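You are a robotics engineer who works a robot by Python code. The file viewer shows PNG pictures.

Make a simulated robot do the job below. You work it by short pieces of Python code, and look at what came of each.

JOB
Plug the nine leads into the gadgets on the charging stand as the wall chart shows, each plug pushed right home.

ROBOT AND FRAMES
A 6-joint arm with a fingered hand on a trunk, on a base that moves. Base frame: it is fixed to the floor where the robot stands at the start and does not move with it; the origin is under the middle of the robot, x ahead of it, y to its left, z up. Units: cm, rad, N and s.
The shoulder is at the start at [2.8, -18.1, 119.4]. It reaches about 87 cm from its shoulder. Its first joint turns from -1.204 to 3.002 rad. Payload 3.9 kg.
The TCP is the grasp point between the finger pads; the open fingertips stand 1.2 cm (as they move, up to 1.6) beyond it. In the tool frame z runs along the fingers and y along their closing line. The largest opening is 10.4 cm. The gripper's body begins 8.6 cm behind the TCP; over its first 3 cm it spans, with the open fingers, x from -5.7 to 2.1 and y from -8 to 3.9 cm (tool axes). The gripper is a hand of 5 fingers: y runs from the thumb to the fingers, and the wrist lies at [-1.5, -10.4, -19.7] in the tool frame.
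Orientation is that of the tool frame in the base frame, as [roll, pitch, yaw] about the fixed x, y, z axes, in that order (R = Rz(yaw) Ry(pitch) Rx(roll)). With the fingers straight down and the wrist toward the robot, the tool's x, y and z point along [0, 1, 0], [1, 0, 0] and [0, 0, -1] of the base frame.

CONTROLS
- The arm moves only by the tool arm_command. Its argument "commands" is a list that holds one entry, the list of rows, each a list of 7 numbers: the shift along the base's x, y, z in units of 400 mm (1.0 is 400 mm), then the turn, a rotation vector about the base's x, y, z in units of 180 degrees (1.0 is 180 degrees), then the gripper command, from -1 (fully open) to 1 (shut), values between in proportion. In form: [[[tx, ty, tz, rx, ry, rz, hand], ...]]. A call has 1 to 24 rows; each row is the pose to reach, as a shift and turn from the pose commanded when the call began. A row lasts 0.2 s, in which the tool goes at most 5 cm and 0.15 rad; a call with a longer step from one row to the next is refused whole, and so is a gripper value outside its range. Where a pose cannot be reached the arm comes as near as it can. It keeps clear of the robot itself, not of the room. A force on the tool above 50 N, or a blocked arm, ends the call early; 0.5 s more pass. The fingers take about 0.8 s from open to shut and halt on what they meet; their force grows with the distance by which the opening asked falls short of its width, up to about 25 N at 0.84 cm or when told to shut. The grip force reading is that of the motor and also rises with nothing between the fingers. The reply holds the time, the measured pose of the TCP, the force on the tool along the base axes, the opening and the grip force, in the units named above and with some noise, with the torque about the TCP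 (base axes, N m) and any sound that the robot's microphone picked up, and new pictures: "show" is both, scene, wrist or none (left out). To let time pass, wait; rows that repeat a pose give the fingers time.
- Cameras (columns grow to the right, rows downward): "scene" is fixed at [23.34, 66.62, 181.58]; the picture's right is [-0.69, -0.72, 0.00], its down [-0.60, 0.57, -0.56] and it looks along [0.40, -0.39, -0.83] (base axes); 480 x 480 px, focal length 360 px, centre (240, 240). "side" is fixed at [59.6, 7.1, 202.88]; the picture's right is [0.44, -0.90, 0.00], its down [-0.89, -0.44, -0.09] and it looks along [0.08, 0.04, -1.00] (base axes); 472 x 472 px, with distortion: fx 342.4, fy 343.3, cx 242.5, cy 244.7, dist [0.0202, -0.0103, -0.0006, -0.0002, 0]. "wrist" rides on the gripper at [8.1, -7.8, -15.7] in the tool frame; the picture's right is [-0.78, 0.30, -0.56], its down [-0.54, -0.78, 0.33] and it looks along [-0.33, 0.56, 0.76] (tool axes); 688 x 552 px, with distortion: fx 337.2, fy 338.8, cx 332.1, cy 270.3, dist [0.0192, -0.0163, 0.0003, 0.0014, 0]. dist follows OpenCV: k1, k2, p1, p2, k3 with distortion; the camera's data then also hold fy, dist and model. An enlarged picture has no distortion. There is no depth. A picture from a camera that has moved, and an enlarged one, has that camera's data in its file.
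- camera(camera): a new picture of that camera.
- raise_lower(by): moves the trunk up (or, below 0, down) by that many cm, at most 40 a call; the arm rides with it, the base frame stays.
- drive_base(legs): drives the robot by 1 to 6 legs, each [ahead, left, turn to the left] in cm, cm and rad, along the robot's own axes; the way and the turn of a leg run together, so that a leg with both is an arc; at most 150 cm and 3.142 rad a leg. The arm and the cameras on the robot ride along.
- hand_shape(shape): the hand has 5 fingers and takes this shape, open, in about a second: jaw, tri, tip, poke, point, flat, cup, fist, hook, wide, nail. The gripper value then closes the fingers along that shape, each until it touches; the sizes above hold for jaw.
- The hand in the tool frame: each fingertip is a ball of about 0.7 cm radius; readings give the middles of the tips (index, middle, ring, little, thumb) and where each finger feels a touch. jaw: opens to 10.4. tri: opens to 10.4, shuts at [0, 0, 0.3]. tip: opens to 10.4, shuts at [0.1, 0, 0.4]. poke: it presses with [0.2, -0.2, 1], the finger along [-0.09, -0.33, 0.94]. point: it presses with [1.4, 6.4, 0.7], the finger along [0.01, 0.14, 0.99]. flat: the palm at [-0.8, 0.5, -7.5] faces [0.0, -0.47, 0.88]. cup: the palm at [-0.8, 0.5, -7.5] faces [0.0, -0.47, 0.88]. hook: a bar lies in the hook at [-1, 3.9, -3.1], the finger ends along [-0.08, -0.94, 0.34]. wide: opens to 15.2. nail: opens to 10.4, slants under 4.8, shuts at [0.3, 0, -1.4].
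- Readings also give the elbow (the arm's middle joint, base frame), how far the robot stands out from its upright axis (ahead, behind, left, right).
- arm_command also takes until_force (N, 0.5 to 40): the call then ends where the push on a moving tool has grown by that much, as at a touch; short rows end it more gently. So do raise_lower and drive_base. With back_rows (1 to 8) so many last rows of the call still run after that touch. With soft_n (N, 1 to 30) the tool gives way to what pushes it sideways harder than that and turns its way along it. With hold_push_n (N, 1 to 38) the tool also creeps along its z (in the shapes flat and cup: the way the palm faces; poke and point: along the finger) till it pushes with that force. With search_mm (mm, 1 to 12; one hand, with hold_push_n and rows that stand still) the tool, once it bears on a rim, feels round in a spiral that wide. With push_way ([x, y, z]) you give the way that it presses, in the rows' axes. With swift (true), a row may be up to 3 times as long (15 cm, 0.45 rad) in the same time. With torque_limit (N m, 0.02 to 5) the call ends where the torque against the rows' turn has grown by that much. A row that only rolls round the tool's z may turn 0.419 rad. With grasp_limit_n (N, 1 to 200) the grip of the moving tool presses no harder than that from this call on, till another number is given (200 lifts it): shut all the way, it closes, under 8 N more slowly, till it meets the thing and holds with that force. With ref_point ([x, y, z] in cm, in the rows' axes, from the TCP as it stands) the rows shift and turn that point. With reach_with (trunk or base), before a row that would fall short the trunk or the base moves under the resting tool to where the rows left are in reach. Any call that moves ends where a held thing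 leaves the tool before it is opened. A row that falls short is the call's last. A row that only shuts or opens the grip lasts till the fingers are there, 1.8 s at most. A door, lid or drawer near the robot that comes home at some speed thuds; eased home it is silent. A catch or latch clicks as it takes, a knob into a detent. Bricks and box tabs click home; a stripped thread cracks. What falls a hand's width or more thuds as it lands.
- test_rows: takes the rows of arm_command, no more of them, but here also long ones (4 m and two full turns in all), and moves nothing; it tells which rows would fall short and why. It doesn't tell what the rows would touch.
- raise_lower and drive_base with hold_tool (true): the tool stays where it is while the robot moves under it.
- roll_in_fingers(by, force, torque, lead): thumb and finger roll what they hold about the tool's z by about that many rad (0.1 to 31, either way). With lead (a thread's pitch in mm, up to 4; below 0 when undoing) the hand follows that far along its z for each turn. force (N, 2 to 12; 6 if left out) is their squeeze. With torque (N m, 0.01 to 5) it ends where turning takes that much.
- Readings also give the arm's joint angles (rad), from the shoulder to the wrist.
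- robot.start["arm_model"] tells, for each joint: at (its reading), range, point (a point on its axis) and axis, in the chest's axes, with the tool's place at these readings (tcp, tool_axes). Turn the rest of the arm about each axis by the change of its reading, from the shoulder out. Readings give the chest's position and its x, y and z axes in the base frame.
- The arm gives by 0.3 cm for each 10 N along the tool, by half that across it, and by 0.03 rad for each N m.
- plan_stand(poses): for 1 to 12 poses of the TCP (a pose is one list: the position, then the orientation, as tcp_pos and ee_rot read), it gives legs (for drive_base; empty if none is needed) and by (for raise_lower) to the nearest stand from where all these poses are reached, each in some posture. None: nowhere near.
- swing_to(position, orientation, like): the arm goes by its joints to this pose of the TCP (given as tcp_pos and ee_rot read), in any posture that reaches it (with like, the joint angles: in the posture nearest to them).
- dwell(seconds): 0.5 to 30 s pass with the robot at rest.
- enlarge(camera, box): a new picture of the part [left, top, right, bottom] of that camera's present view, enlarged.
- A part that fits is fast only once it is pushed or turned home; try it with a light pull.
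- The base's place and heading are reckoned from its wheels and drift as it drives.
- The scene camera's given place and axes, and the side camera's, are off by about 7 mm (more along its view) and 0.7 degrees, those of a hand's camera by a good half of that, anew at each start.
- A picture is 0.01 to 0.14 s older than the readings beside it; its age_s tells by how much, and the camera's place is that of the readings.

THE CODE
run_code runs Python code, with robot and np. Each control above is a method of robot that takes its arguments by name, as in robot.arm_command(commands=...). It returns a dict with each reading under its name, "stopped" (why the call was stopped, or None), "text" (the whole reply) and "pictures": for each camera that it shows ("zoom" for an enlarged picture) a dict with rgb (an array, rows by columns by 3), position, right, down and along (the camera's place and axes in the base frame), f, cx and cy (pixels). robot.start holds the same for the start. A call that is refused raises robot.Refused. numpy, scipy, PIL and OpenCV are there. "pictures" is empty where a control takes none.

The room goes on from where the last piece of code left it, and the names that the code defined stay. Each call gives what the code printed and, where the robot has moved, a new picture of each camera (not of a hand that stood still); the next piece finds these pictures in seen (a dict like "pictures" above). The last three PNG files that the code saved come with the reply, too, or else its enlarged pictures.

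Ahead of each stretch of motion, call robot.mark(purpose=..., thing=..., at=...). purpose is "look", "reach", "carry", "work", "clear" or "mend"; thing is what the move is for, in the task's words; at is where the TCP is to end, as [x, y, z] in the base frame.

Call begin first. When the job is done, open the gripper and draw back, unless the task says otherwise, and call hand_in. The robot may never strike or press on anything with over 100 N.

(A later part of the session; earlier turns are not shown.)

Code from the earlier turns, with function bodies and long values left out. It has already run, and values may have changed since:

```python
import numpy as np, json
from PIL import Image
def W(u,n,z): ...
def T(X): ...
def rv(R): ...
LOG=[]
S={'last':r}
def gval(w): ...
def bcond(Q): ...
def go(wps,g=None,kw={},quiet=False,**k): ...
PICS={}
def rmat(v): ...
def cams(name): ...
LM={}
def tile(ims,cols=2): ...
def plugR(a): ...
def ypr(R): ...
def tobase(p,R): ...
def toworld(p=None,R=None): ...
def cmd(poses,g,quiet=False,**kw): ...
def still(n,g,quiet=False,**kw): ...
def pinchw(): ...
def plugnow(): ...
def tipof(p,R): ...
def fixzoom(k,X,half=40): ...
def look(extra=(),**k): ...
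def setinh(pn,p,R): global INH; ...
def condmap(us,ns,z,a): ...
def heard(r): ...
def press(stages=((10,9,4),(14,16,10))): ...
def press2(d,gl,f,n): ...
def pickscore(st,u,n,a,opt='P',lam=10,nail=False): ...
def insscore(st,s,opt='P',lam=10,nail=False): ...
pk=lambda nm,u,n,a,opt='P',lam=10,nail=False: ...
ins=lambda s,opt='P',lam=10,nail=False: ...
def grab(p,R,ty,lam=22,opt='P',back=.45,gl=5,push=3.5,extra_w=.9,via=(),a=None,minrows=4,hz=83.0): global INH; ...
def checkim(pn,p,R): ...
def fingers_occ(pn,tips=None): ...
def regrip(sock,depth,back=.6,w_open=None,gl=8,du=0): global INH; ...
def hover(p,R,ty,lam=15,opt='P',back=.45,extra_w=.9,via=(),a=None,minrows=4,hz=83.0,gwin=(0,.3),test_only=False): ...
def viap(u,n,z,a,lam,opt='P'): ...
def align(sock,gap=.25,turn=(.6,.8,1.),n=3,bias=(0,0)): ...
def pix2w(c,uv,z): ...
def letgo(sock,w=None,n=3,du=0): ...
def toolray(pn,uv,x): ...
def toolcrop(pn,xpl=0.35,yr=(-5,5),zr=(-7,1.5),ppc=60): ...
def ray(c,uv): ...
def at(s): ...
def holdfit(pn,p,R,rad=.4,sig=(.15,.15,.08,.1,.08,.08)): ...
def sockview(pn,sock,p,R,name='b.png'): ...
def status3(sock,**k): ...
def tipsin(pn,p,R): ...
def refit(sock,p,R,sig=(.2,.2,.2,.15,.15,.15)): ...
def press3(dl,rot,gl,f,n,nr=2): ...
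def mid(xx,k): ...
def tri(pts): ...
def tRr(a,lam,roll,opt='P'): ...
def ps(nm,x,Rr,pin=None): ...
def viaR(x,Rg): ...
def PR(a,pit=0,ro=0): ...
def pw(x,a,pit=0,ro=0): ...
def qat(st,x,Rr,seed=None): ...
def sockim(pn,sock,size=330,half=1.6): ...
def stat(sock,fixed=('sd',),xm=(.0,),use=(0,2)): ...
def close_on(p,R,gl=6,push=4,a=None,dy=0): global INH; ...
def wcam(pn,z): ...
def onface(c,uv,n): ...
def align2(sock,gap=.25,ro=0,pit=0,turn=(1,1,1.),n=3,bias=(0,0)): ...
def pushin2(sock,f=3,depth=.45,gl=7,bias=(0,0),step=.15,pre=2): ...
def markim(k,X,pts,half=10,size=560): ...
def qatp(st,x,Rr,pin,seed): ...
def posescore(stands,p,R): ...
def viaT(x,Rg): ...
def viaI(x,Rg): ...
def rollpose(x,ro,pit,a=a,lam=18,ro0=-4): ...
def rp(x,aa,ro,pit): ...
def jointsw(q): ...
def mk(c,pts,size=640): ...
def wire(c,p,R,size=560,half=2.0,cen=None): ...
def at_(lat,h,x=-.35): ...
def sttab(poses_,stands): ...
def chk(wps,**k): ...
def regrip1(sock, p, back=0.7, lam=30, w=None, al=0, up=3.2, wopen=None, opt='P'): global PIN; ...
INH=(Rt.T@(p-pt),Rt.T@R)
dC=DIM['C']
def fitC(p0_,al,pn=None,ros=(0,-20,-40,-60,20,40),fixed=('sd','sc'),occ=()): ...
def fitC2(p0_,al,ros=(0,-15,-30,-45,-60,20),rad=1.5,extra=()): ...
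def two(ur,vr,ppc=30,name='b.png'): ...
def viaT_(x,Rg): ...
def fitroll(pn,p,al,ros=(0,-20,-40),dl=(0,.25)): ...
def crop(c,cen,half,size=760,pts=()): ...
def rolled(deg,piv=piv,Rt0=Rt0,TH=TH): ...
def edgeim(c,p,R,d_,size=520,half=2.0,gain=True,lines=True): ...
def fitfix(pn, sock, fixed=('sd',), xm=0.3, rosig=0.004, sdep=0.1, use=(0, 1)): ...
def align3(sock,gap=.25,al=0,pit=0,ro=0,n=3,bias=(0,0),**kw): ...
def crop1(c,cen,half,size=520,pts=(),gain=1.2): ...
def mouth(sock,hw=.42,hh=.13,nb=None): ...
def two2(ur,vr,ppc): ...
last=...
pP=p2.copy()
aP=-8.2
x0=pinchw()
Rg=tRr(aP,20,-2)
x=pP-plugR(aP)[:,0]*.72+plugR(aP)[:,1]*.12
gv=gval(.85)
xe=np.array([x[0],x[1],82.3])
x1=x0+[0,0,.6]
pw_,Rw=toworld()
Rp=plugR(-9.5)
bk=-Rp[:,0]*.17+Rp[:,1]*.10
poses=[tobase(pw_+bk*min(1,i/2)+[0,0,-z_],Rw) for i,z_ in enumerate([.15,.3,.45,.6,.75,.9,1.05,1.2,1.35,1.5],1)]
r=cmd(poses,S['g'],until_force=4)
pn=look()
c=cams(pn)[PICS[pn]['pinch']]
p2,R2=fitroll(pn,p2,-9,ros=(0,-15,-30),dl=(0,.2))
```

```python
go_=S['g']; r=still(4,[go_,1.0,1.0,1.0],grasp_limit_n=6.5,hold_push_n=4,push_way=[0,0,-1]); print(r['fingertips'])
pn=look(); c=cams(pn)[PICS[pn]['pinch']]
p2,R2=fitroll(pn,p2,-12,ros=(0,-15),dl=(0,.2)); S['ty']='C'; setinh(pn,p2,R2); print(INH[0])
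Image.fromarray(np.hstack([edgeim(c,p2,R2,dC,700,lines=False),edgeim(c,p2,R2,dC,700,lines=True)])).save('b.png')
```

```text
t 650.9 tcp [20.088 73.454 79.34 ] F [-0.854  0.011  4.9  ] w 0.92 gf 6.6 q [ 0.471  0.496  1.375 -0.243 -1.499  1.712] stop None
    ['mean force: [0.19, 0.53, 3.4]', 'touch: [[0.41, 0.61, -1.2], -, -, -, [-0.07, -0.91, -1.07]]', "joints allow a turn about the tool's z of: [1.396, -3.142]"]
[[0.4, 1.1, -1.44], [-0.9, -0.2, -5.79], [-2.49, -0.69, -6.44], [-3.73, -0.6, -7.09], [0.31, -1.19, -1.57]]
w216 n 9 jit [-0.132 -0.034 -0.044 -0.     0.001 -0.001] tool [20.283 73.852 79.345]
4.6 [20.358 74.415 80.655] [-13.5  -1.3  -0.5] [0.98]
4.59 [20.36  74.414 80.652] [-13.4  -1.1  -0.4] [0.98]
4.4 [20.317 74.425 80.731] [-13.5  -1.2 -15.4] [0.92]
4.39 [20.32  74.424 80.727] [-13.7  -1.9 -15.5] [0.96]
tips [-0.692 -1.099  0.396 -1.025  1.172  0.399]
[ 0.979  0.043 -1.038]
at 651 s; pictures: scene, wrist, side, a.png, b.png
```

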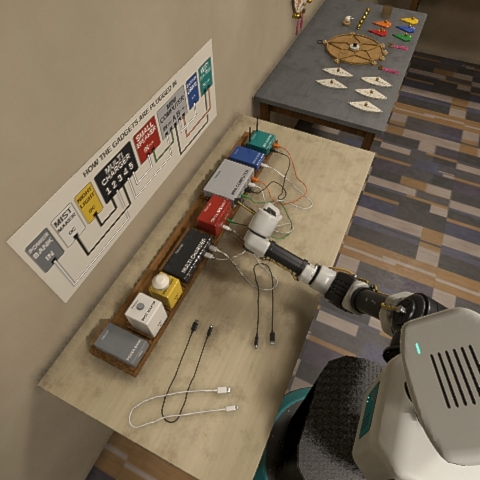

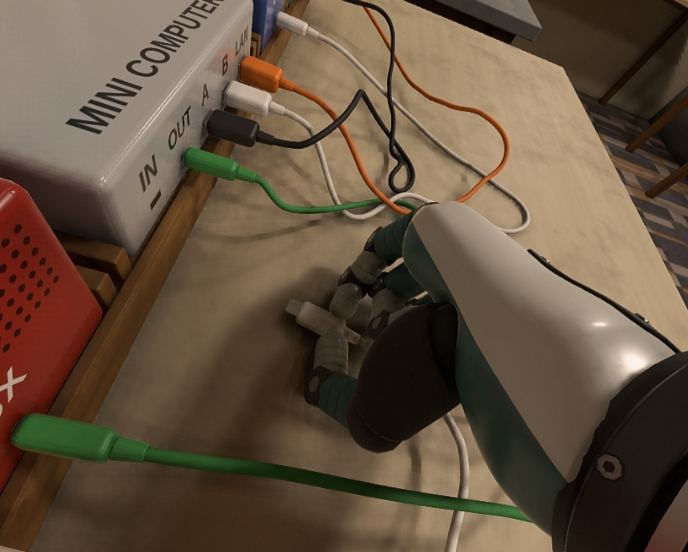

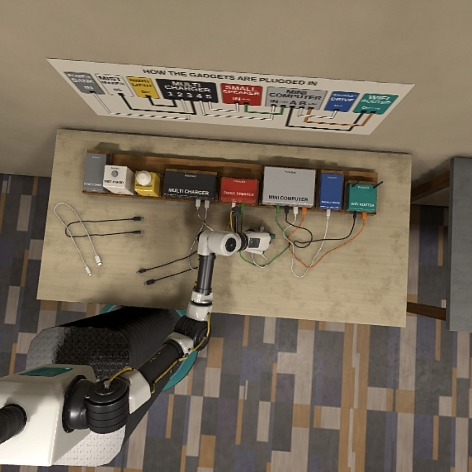

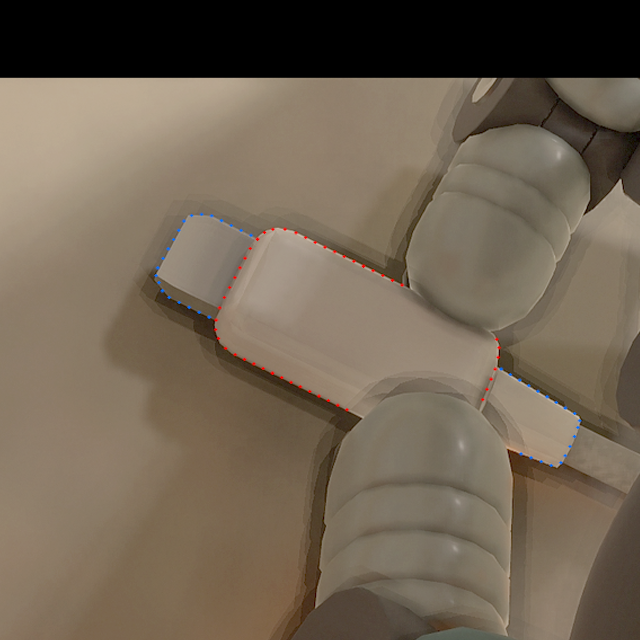

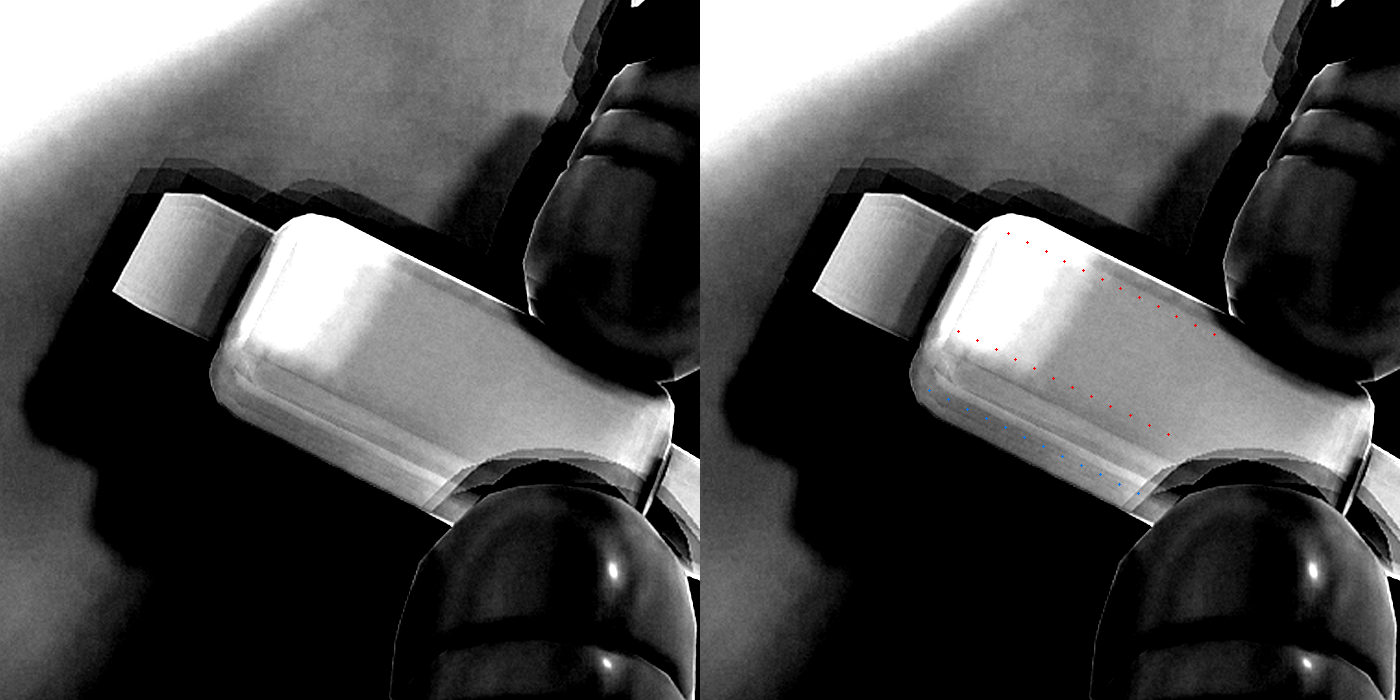

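```python
p,R=plugnow(); a_=ypr(R)[0]; X=LM['s_PIN']['X']; Lt=dC['L']/2+dC['ml']
pe=X+[0.05,-.55,0.05]-PR(-4,1.5,0)[:,0]*Lt
wps=[pw(p+[0,0,1.5],a_,0,0),pw([21.0,77.0,84.2],-8,0,0),pw(pe+[-.1,-1.0,.1],-4,1.5,0),pw(pe,-4,1.5,0)]
Q=chk(wps,vmax=2.0); assert bcond(Q).max()<-.08
robot.mark(purpose='carry',thing='white lead, small plug to the PC IN socket',at=list(wps[-1][0]))
r=go(wps,1.0,vmax=2.0)
pn=mouth('PIN',nb=np.array([25.2,80.5,84.3])); p,R=fitfix(pn,'PIN',use=(0,1,2),xm=0,rosig=.03)
```

```text
rows 5 err 0.0000 margin 0.50 min|j6| 1.34 maxstep 0.12 end [ 0.696  0.503  1.134 -0.189 -1.34   1.489]
cond [-0.37 -0.37 -0.37 -0.36 -0.34 -0.33] q2min 0.50 body 0.69
every row is in reach
fingertips at the last pose, as now bent (base frame): [[82.5, 7.7, 84.4], [79.5, 8.0, 88.0], [77.7, 7.7, 88.2], [76.5, 7.2, 88.2], [81.4, 9.8, 84.5]]
t 652.4 tcp [21.537 79.834 82.82 ] F [ 0.041 -0.445 -0.7  ] w 0.9 gf 3.1 q [ 0.702  0.494  1.15  -0.197 -1.363  1.484] stop None
    ['touch: [[0.37, 0.6, -1.33], -, -, -, [0.18, -0.71, -1.35]]', "joints allow a turn about the tool's z of: [0.873, -2.269]"]
plug [21.89  80.769 84.108] [-2.3 -1.7  0.5] [0.89, 0.74] inhand [ 0.889  0.031 -0.935] tips [-0.781 -1.063  0.455 -1.04   1.381  0.302] tip-socket [-0.205 -0.415 -0.202]
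at 652 s; pictures: scene, wrist, side, b.png, a.png
```

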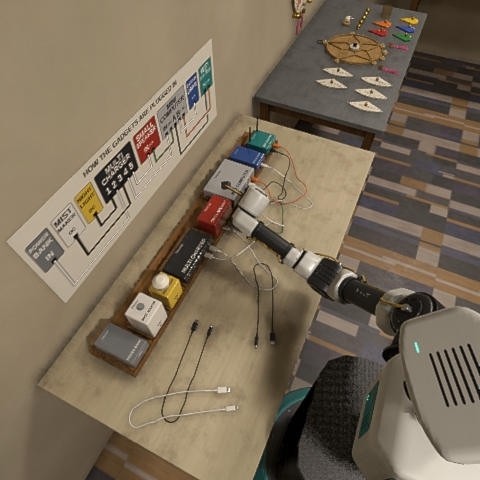

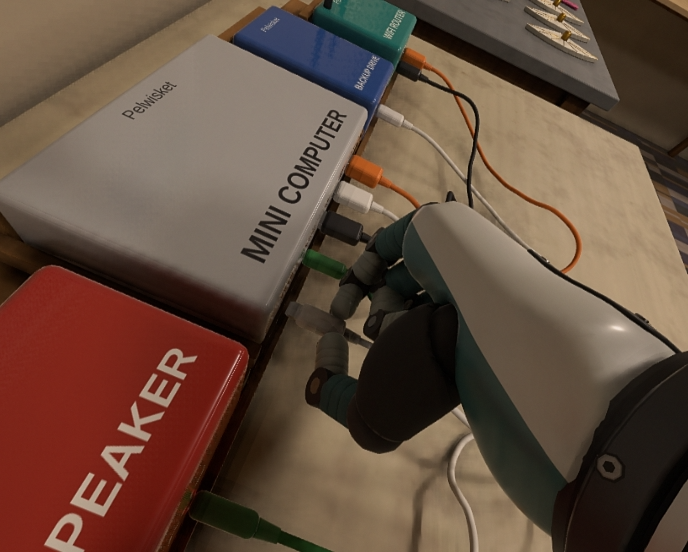

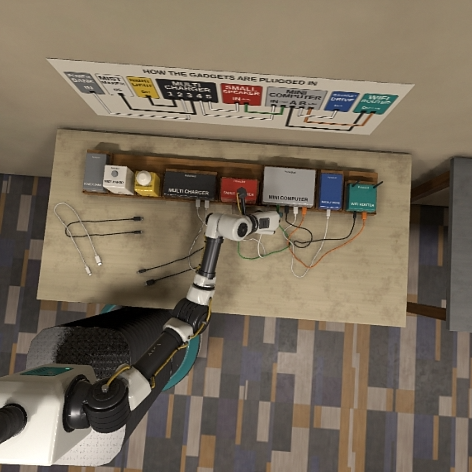

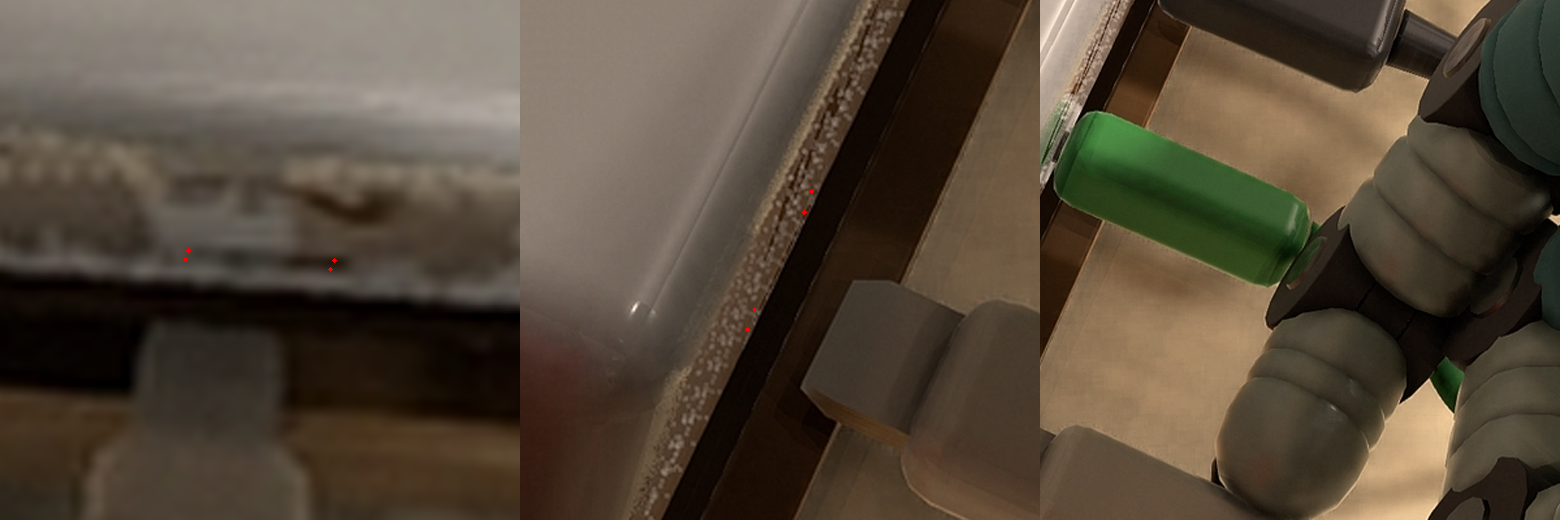

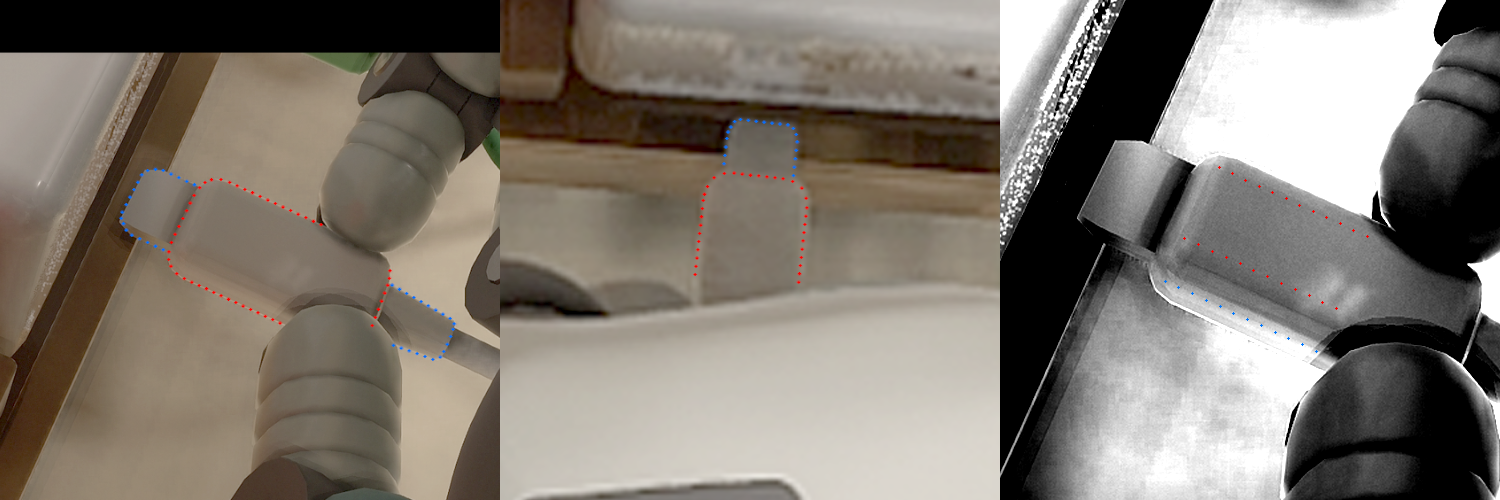

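```python
robot.mark(purpose='work',thing='white lead, small plug into the PC IN socket',at=list(W(21.8,80.6,83.0)))
r=align3('PIN',gap=.17,al=-3.5,pit=1.5,ro=0,n=4,bias=(0.07,0.0))
print('tip-socket',tipof(*plugnow())-X)
pn=mouth('PIN',nb=np.array([25.2,80.5,84.3])); p,R=fitfix(pn,'PIN',use=(0,1,2),xm=0,rosig=.02)
```

```text
t 653.4 tcp [22.003 79.899 83.01 ] F [-0.664 -0.6    1.1  ] w 0.89 gf 2.8 q [ 0.712  0.489  1.131 -0.222 -1.36   1.503] stop None
    ['touch: [[0.33, 0.56, -1.33], -, -, -, [0.14, -0.67, -1.41]]', "joints allow a turn about the tool's z of: [0.873, -2.269]"]
tip-socket [ 0.305 -0.36  -0.   ]
plug [22.257 80.791 84.212] [-3.4 -1.2 -0.1] [0.93, 0.84] inhand [ 0.872  0.036 -0.902] tips [-0.781 -1.054  0.495 -1.029  1.392  0.344] tip-socket [ 0.197 -0.393 -0.08 ]
at 653 s; pictures: scene, wrist, side, b.png, a.png
```

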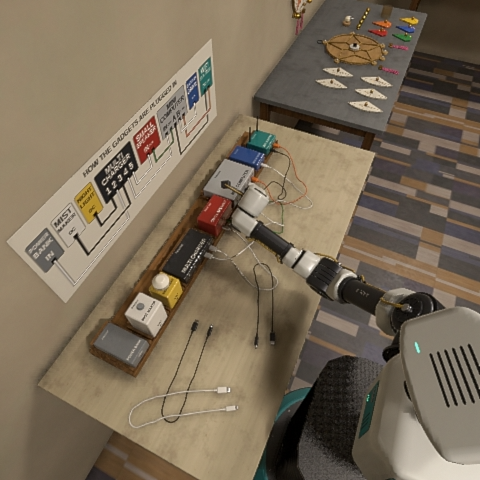

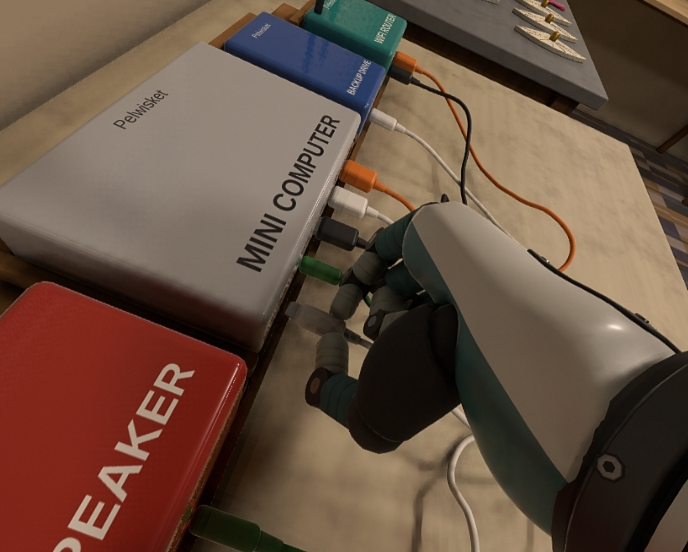

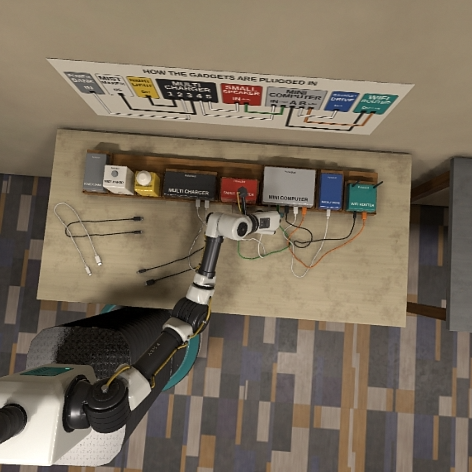

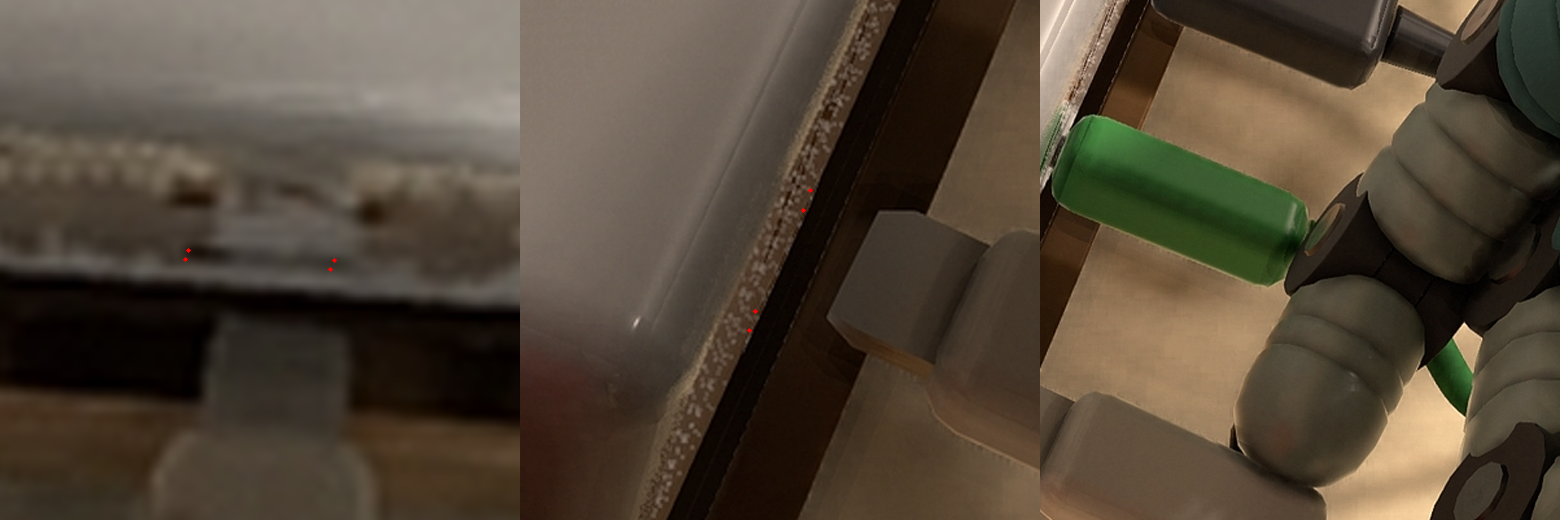

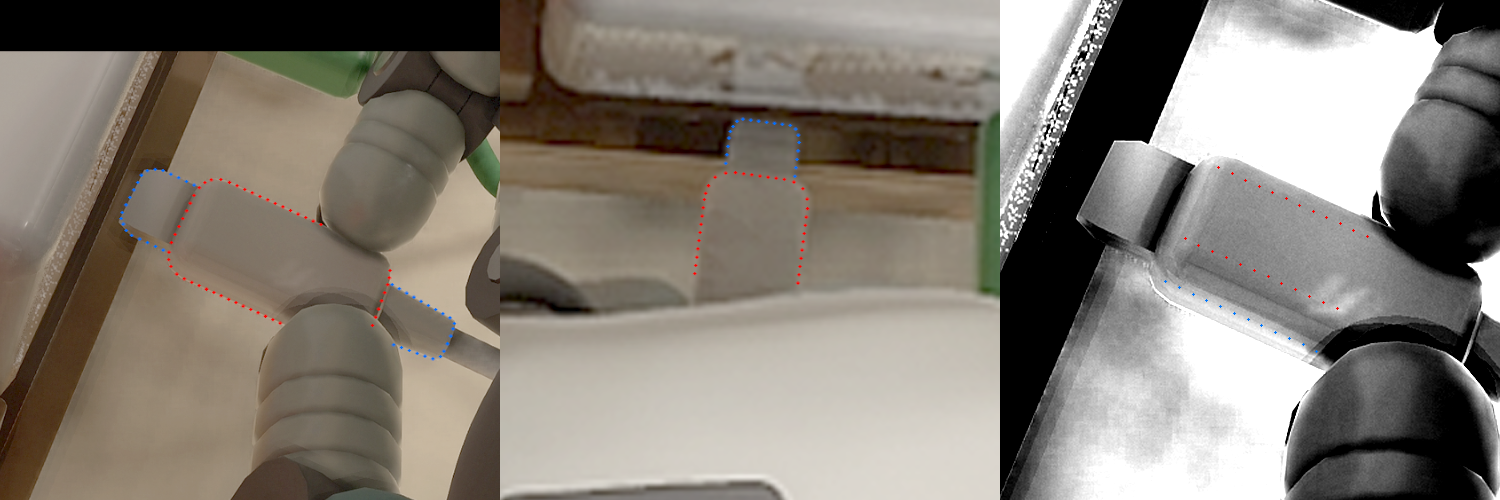

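```python
pw_,Rw=toworld(); poses=[tobase(pw_+np.array([-.12,.26,.08])*k,Rw) for k in (.5,1,1)]
print('cmd tcp',T(poses[-1][0]))
r=cmd(poses,1.0)
print('tip-socket',tipof(*plugnow())-X)
pn=mouth('PIN',nb=np.array([25.2,80.5,84.3])); p,R=fitfix(pn,'PIN',use=(0,1,2),xm=0,rosig=.02)
```

```text
cmd tcp [21.881 80.158 83.09 ]
t 654.2 tcp [21.947 79.921 83.17 ] F [-0.516 -2.697  0.4  ] w 0.89 gf 2.9 q [ 0.719  0.487  1.124 -0.225 -1.358  1.501] stop None
    ['touch: [[0.3, 0.58, -1.3], -, -, -, [0.19, -0.82, -1.41]]', "joints allow a turn about the tool's z of: [0.698, -2.269]"]
tip-socket [ 0.144 -0.37   0.078]
plug [22.22  80.961 84.304] [-3.2 -0.9 -0.1] [0.91, 0.8] inhand [ 0.872  0.041 -0.892] tips [-0.785 -1.047  0.508 -1.027  1.4    0.357] tip-socket [ 0.156 -0.223  0.023]
at 654 s; pictures: scene, wrist, side, b.png, a.png
```

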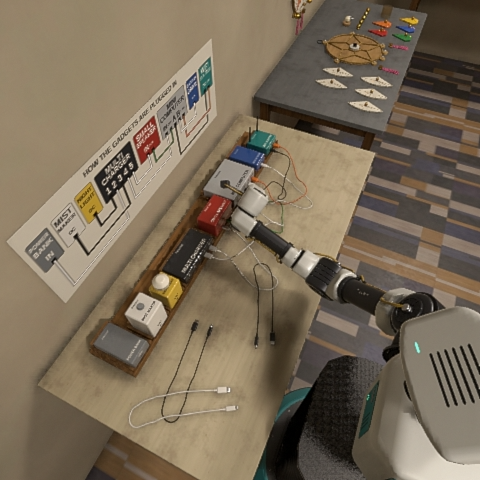

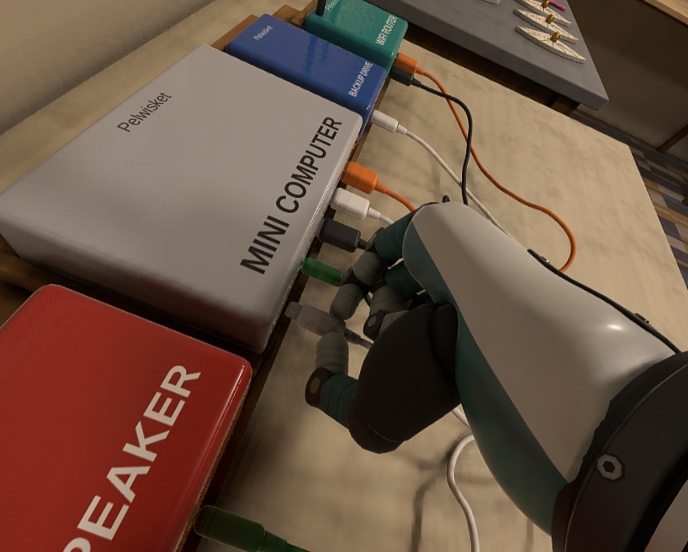

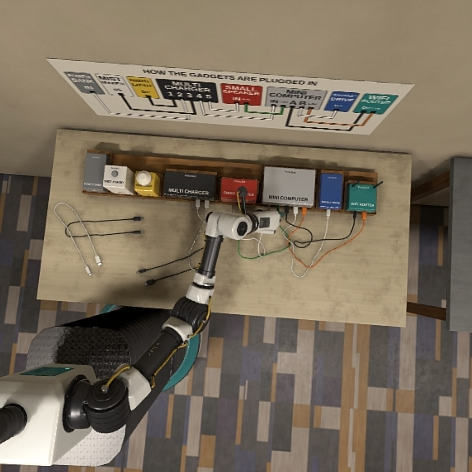

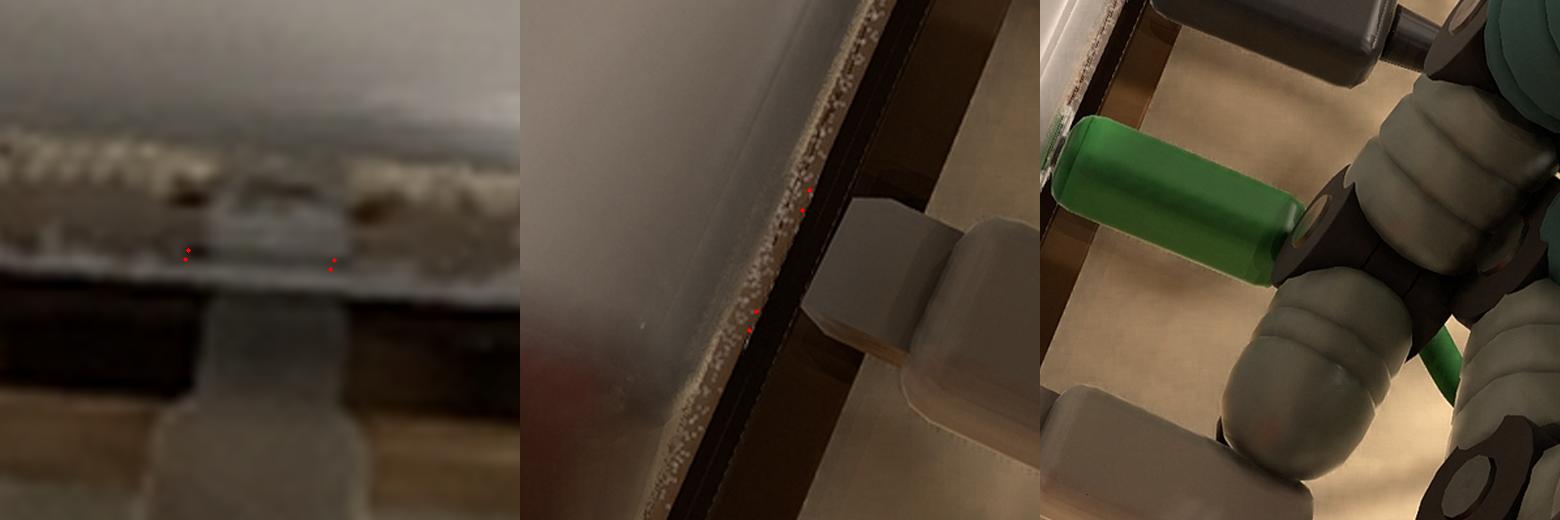

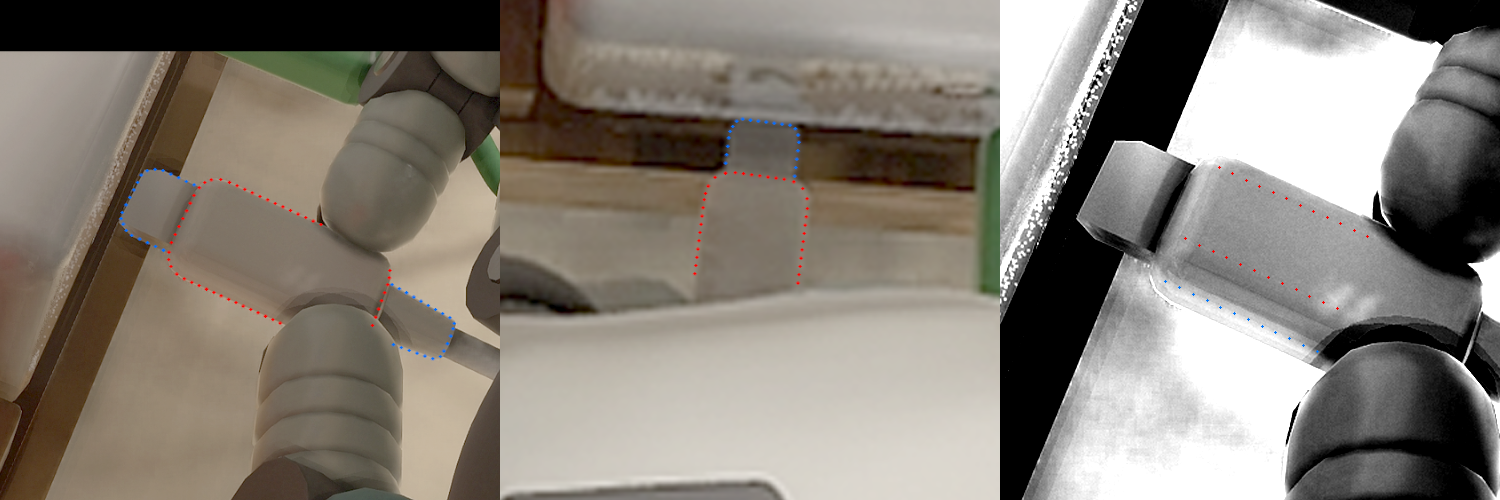

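```python
r=robot.camera(camera='wrist'); print([k for k in r])
pn=look(extra=[np.array([25.0,80.6,84.6])],verbose=False); c=cams(pn)[-1]
a=crop1(c,np.array([25.0,80.6,84.6]),2.0,gain=1.6); z=fixzoom('sc',[24,80.5,84.5]); b=crop1(z,np.array([24,80.5,84.5]),4.5,gain=1.5)
Image.fromarray(tile([a,b],2)).save('b.png')
```

```text
['stopped', 'text', 'taken', 'pictures']
at 654 s; pictures: b.png
```

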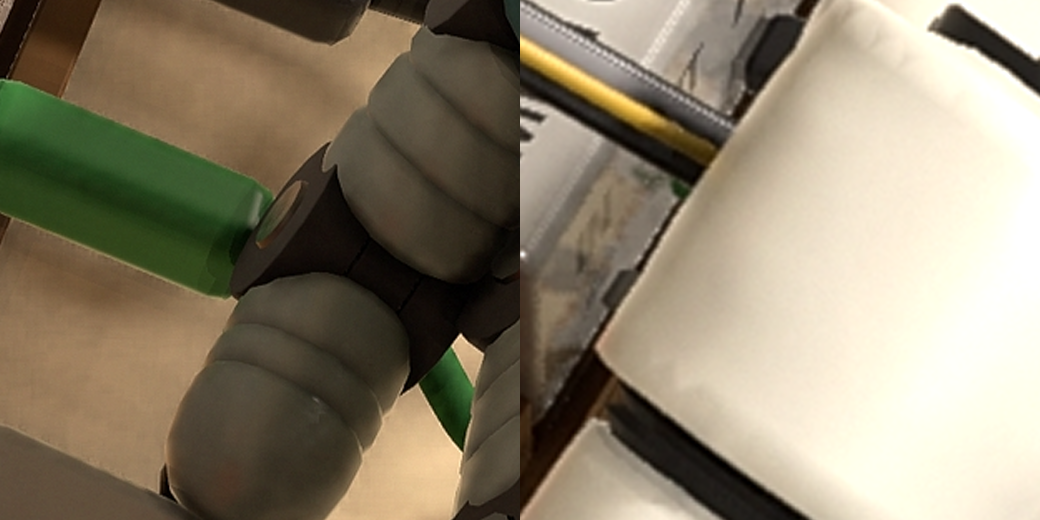

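```python
pw_,Rw=toworld(); poses=[tobase(pw_+np.array(d),Rw) for d in [(-.06,.06,0),(-.09,.14,0),(-.09,.25,0),(-.09,.37,0),(-.09,.5,0),(-.09,.63,0),(-.09,.76,0)]]
print('cmd tcp',T(poses[-1][0]))
r=cmd(poses,1.0,until_force=5,grasp_limit_n=6)
print('tip-socket',tipof(*plugnow())-X)
pn=mouth('PIN',nb=np.array([25.2,80.5,84.3])); p,R=fitfix(pn,'PIN',use=(0,2),xm=0,rosig=.02)
```

```text
cmd tcp [21.851 80.68  83.169]
t 656.0 tcp [21.758 80.757 83.3  ] F [ 0.715 -3.392  2.1  ] w 0.9 gf 6.1 q [ 0.75   0.473  1.079 -0.248 -1.339  1.499] stop None
    ['touch: [[0.12, 0.6, -0.96], -, -, -, [-0.03, -0.71, -0.98]]', "joints allow a turn about the tool's z of: [0.698, -2.269]"]
tip-socket [-0.027  0.614  0.154]
plug [22.162 81.762 84.217] [-4.  -2.5 -0.2] [0.52, 0.54] inhand [ 0.873  0.045 -0.681] tips [-0.737 -1.132  0.671 -0.992  1.288  0.689] tip-socket [ 0.124  0.575 -0.119]
at 656 s; pictures: scene, wrist, side, b.png, a.png
```

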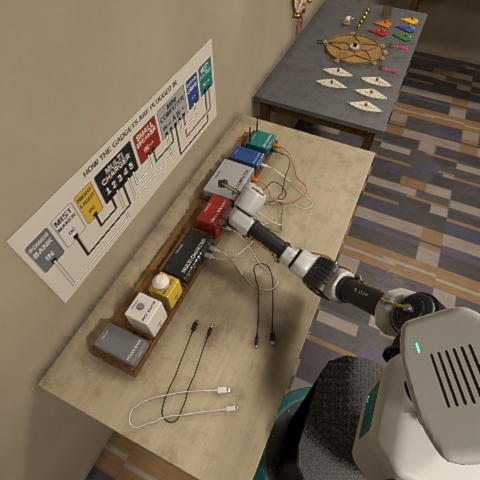

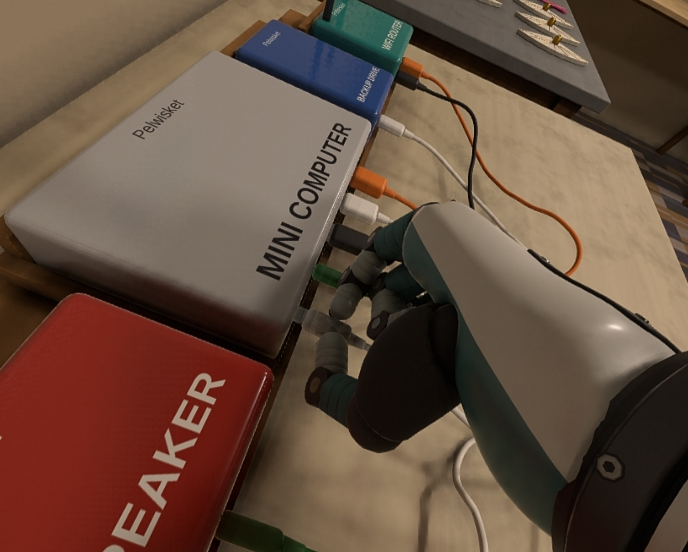

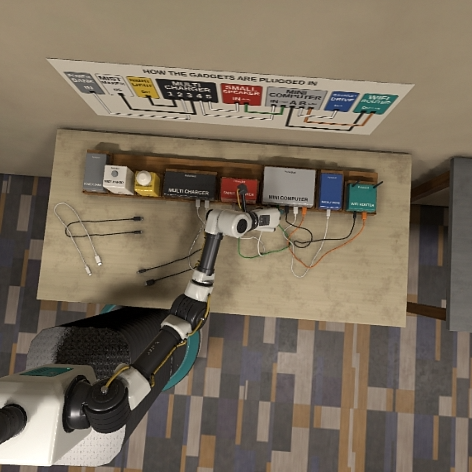

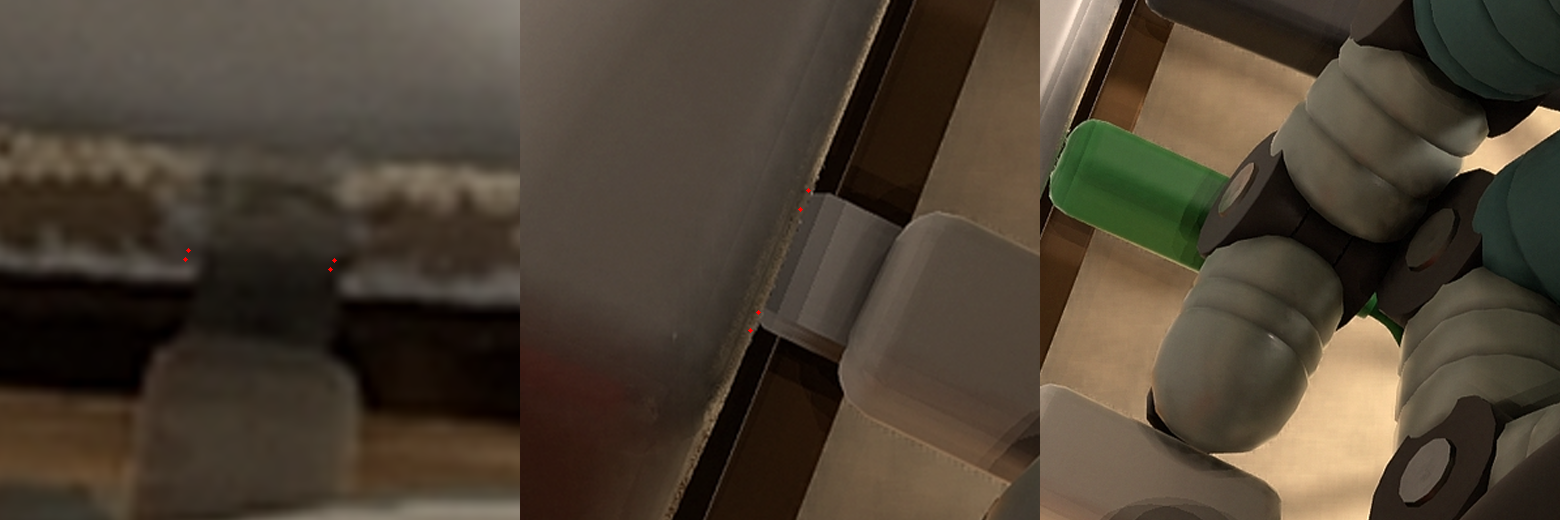

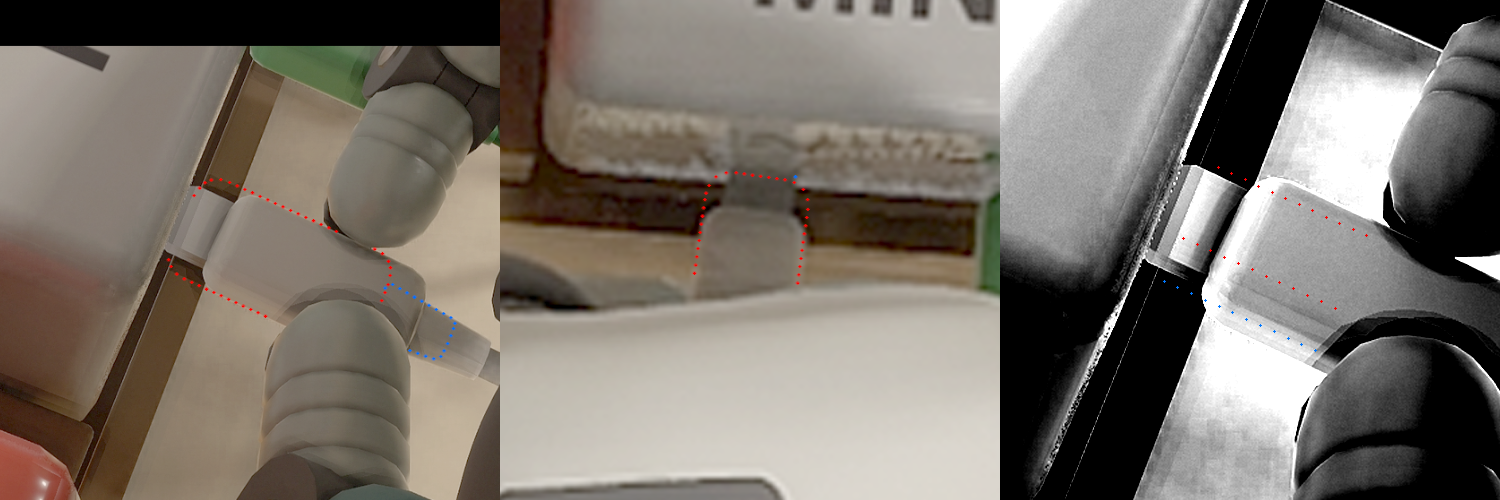

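```python
INH=(INH[0]-INH[1][:,0]*.47,INH[1])
p,R=fitfix(pn,'PIN',use=(0,1,2),xm=0,rosig=.04,sdep=.3)
print(S['last']['fingertips'])
```

```text
plug [22.099 81.302 84.269] [-5.2 -2.8 -0.1] [0.86, 0.79] inhand [ 0.459 -0.016 -0.889] tips [-0.251 -1.167  0.64  -0.557  1.248  0.651] tip-socket [ 0.101  0.111 -0.079]
[[0.4, 1.16, -1.37], [-0.92, -0.26, -5.85], [-2.61, -0.47, -6.51], [-3.68, -0.53, -7.03], [0.36, -1.27, -1.51]]
at 656 s; pictures: a.png
```

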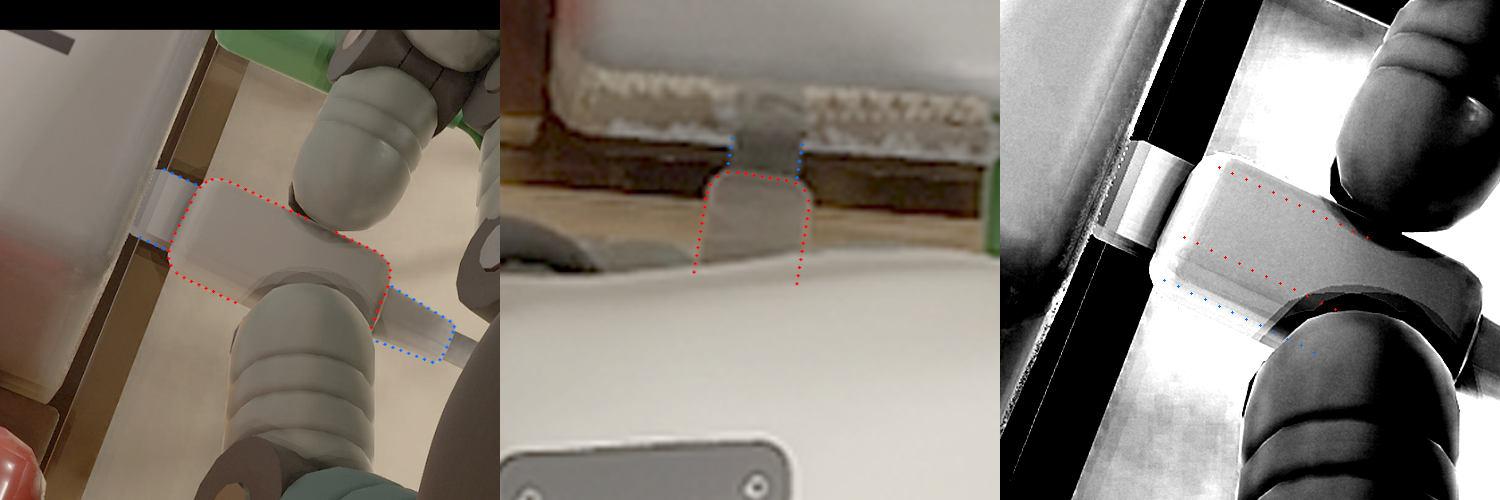

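```python
pw_,Rw=toworld(); poses=[tobase(pw_+np.array(d),Rw) for d in [(.05,.06,0),(.1,.14,0),(.12,.22,0),(.12,.3,0),(.12,.3,0),(.12,.3,0)]]
print('cmd tcp',T(poses[-1][0]))
r=cmd(poses,1.0,until_force=6); print(T(r['mean force']) if 'mean force' in r else None)
print('tip-socket',tipof(*plugnow())-X)
pn=mouth('PIN',nb=np.array([25.2,80.5,84.3])); 
p1,R1=plugnow(); INH=(INH[0]-INH[1][:,0]*.1,INH[1]); p,R=fitfix(pn,'PIN',use=(0,1,2),xm=0,rosig=.04,sdep=.3)
```

```text
cmd tcp [21.876 81.058 83.3  ]
t 657.4 tcp [21.807 81.103 83.3  ] F [ 0.613 -2.279  3.3  ] w 0.88 gf 5.7 q [ 0.766  0.468  1.056 -0.253 -1.328  1.497] stop None
    ['mean force: [-2.01, -1.23, 1.78]', 'touch: [[0.1, 0.58, -0.75], -, -, -, [-0.13, -0.66, -0.72]]', "joints allow a turn about the tool's z of: [0.698, -2.269]"]
[ 0.415 -2.32   1.78 ]
tip-socket [ 0.153  0.455 -0.074]
plug [22.127 81.766 84.162] [-7.  -2.5  0.3] [0.56, 0.28] inhand [ 0.502 -0.038 -0.75 ] tips [-0.3   -1.196  0.763 -0.822  1.117  0.677] tip-socket [ 0.191  0.569 -0.175]
at 657 s; pictures: scene, wrist, side, b.png, a.png
```

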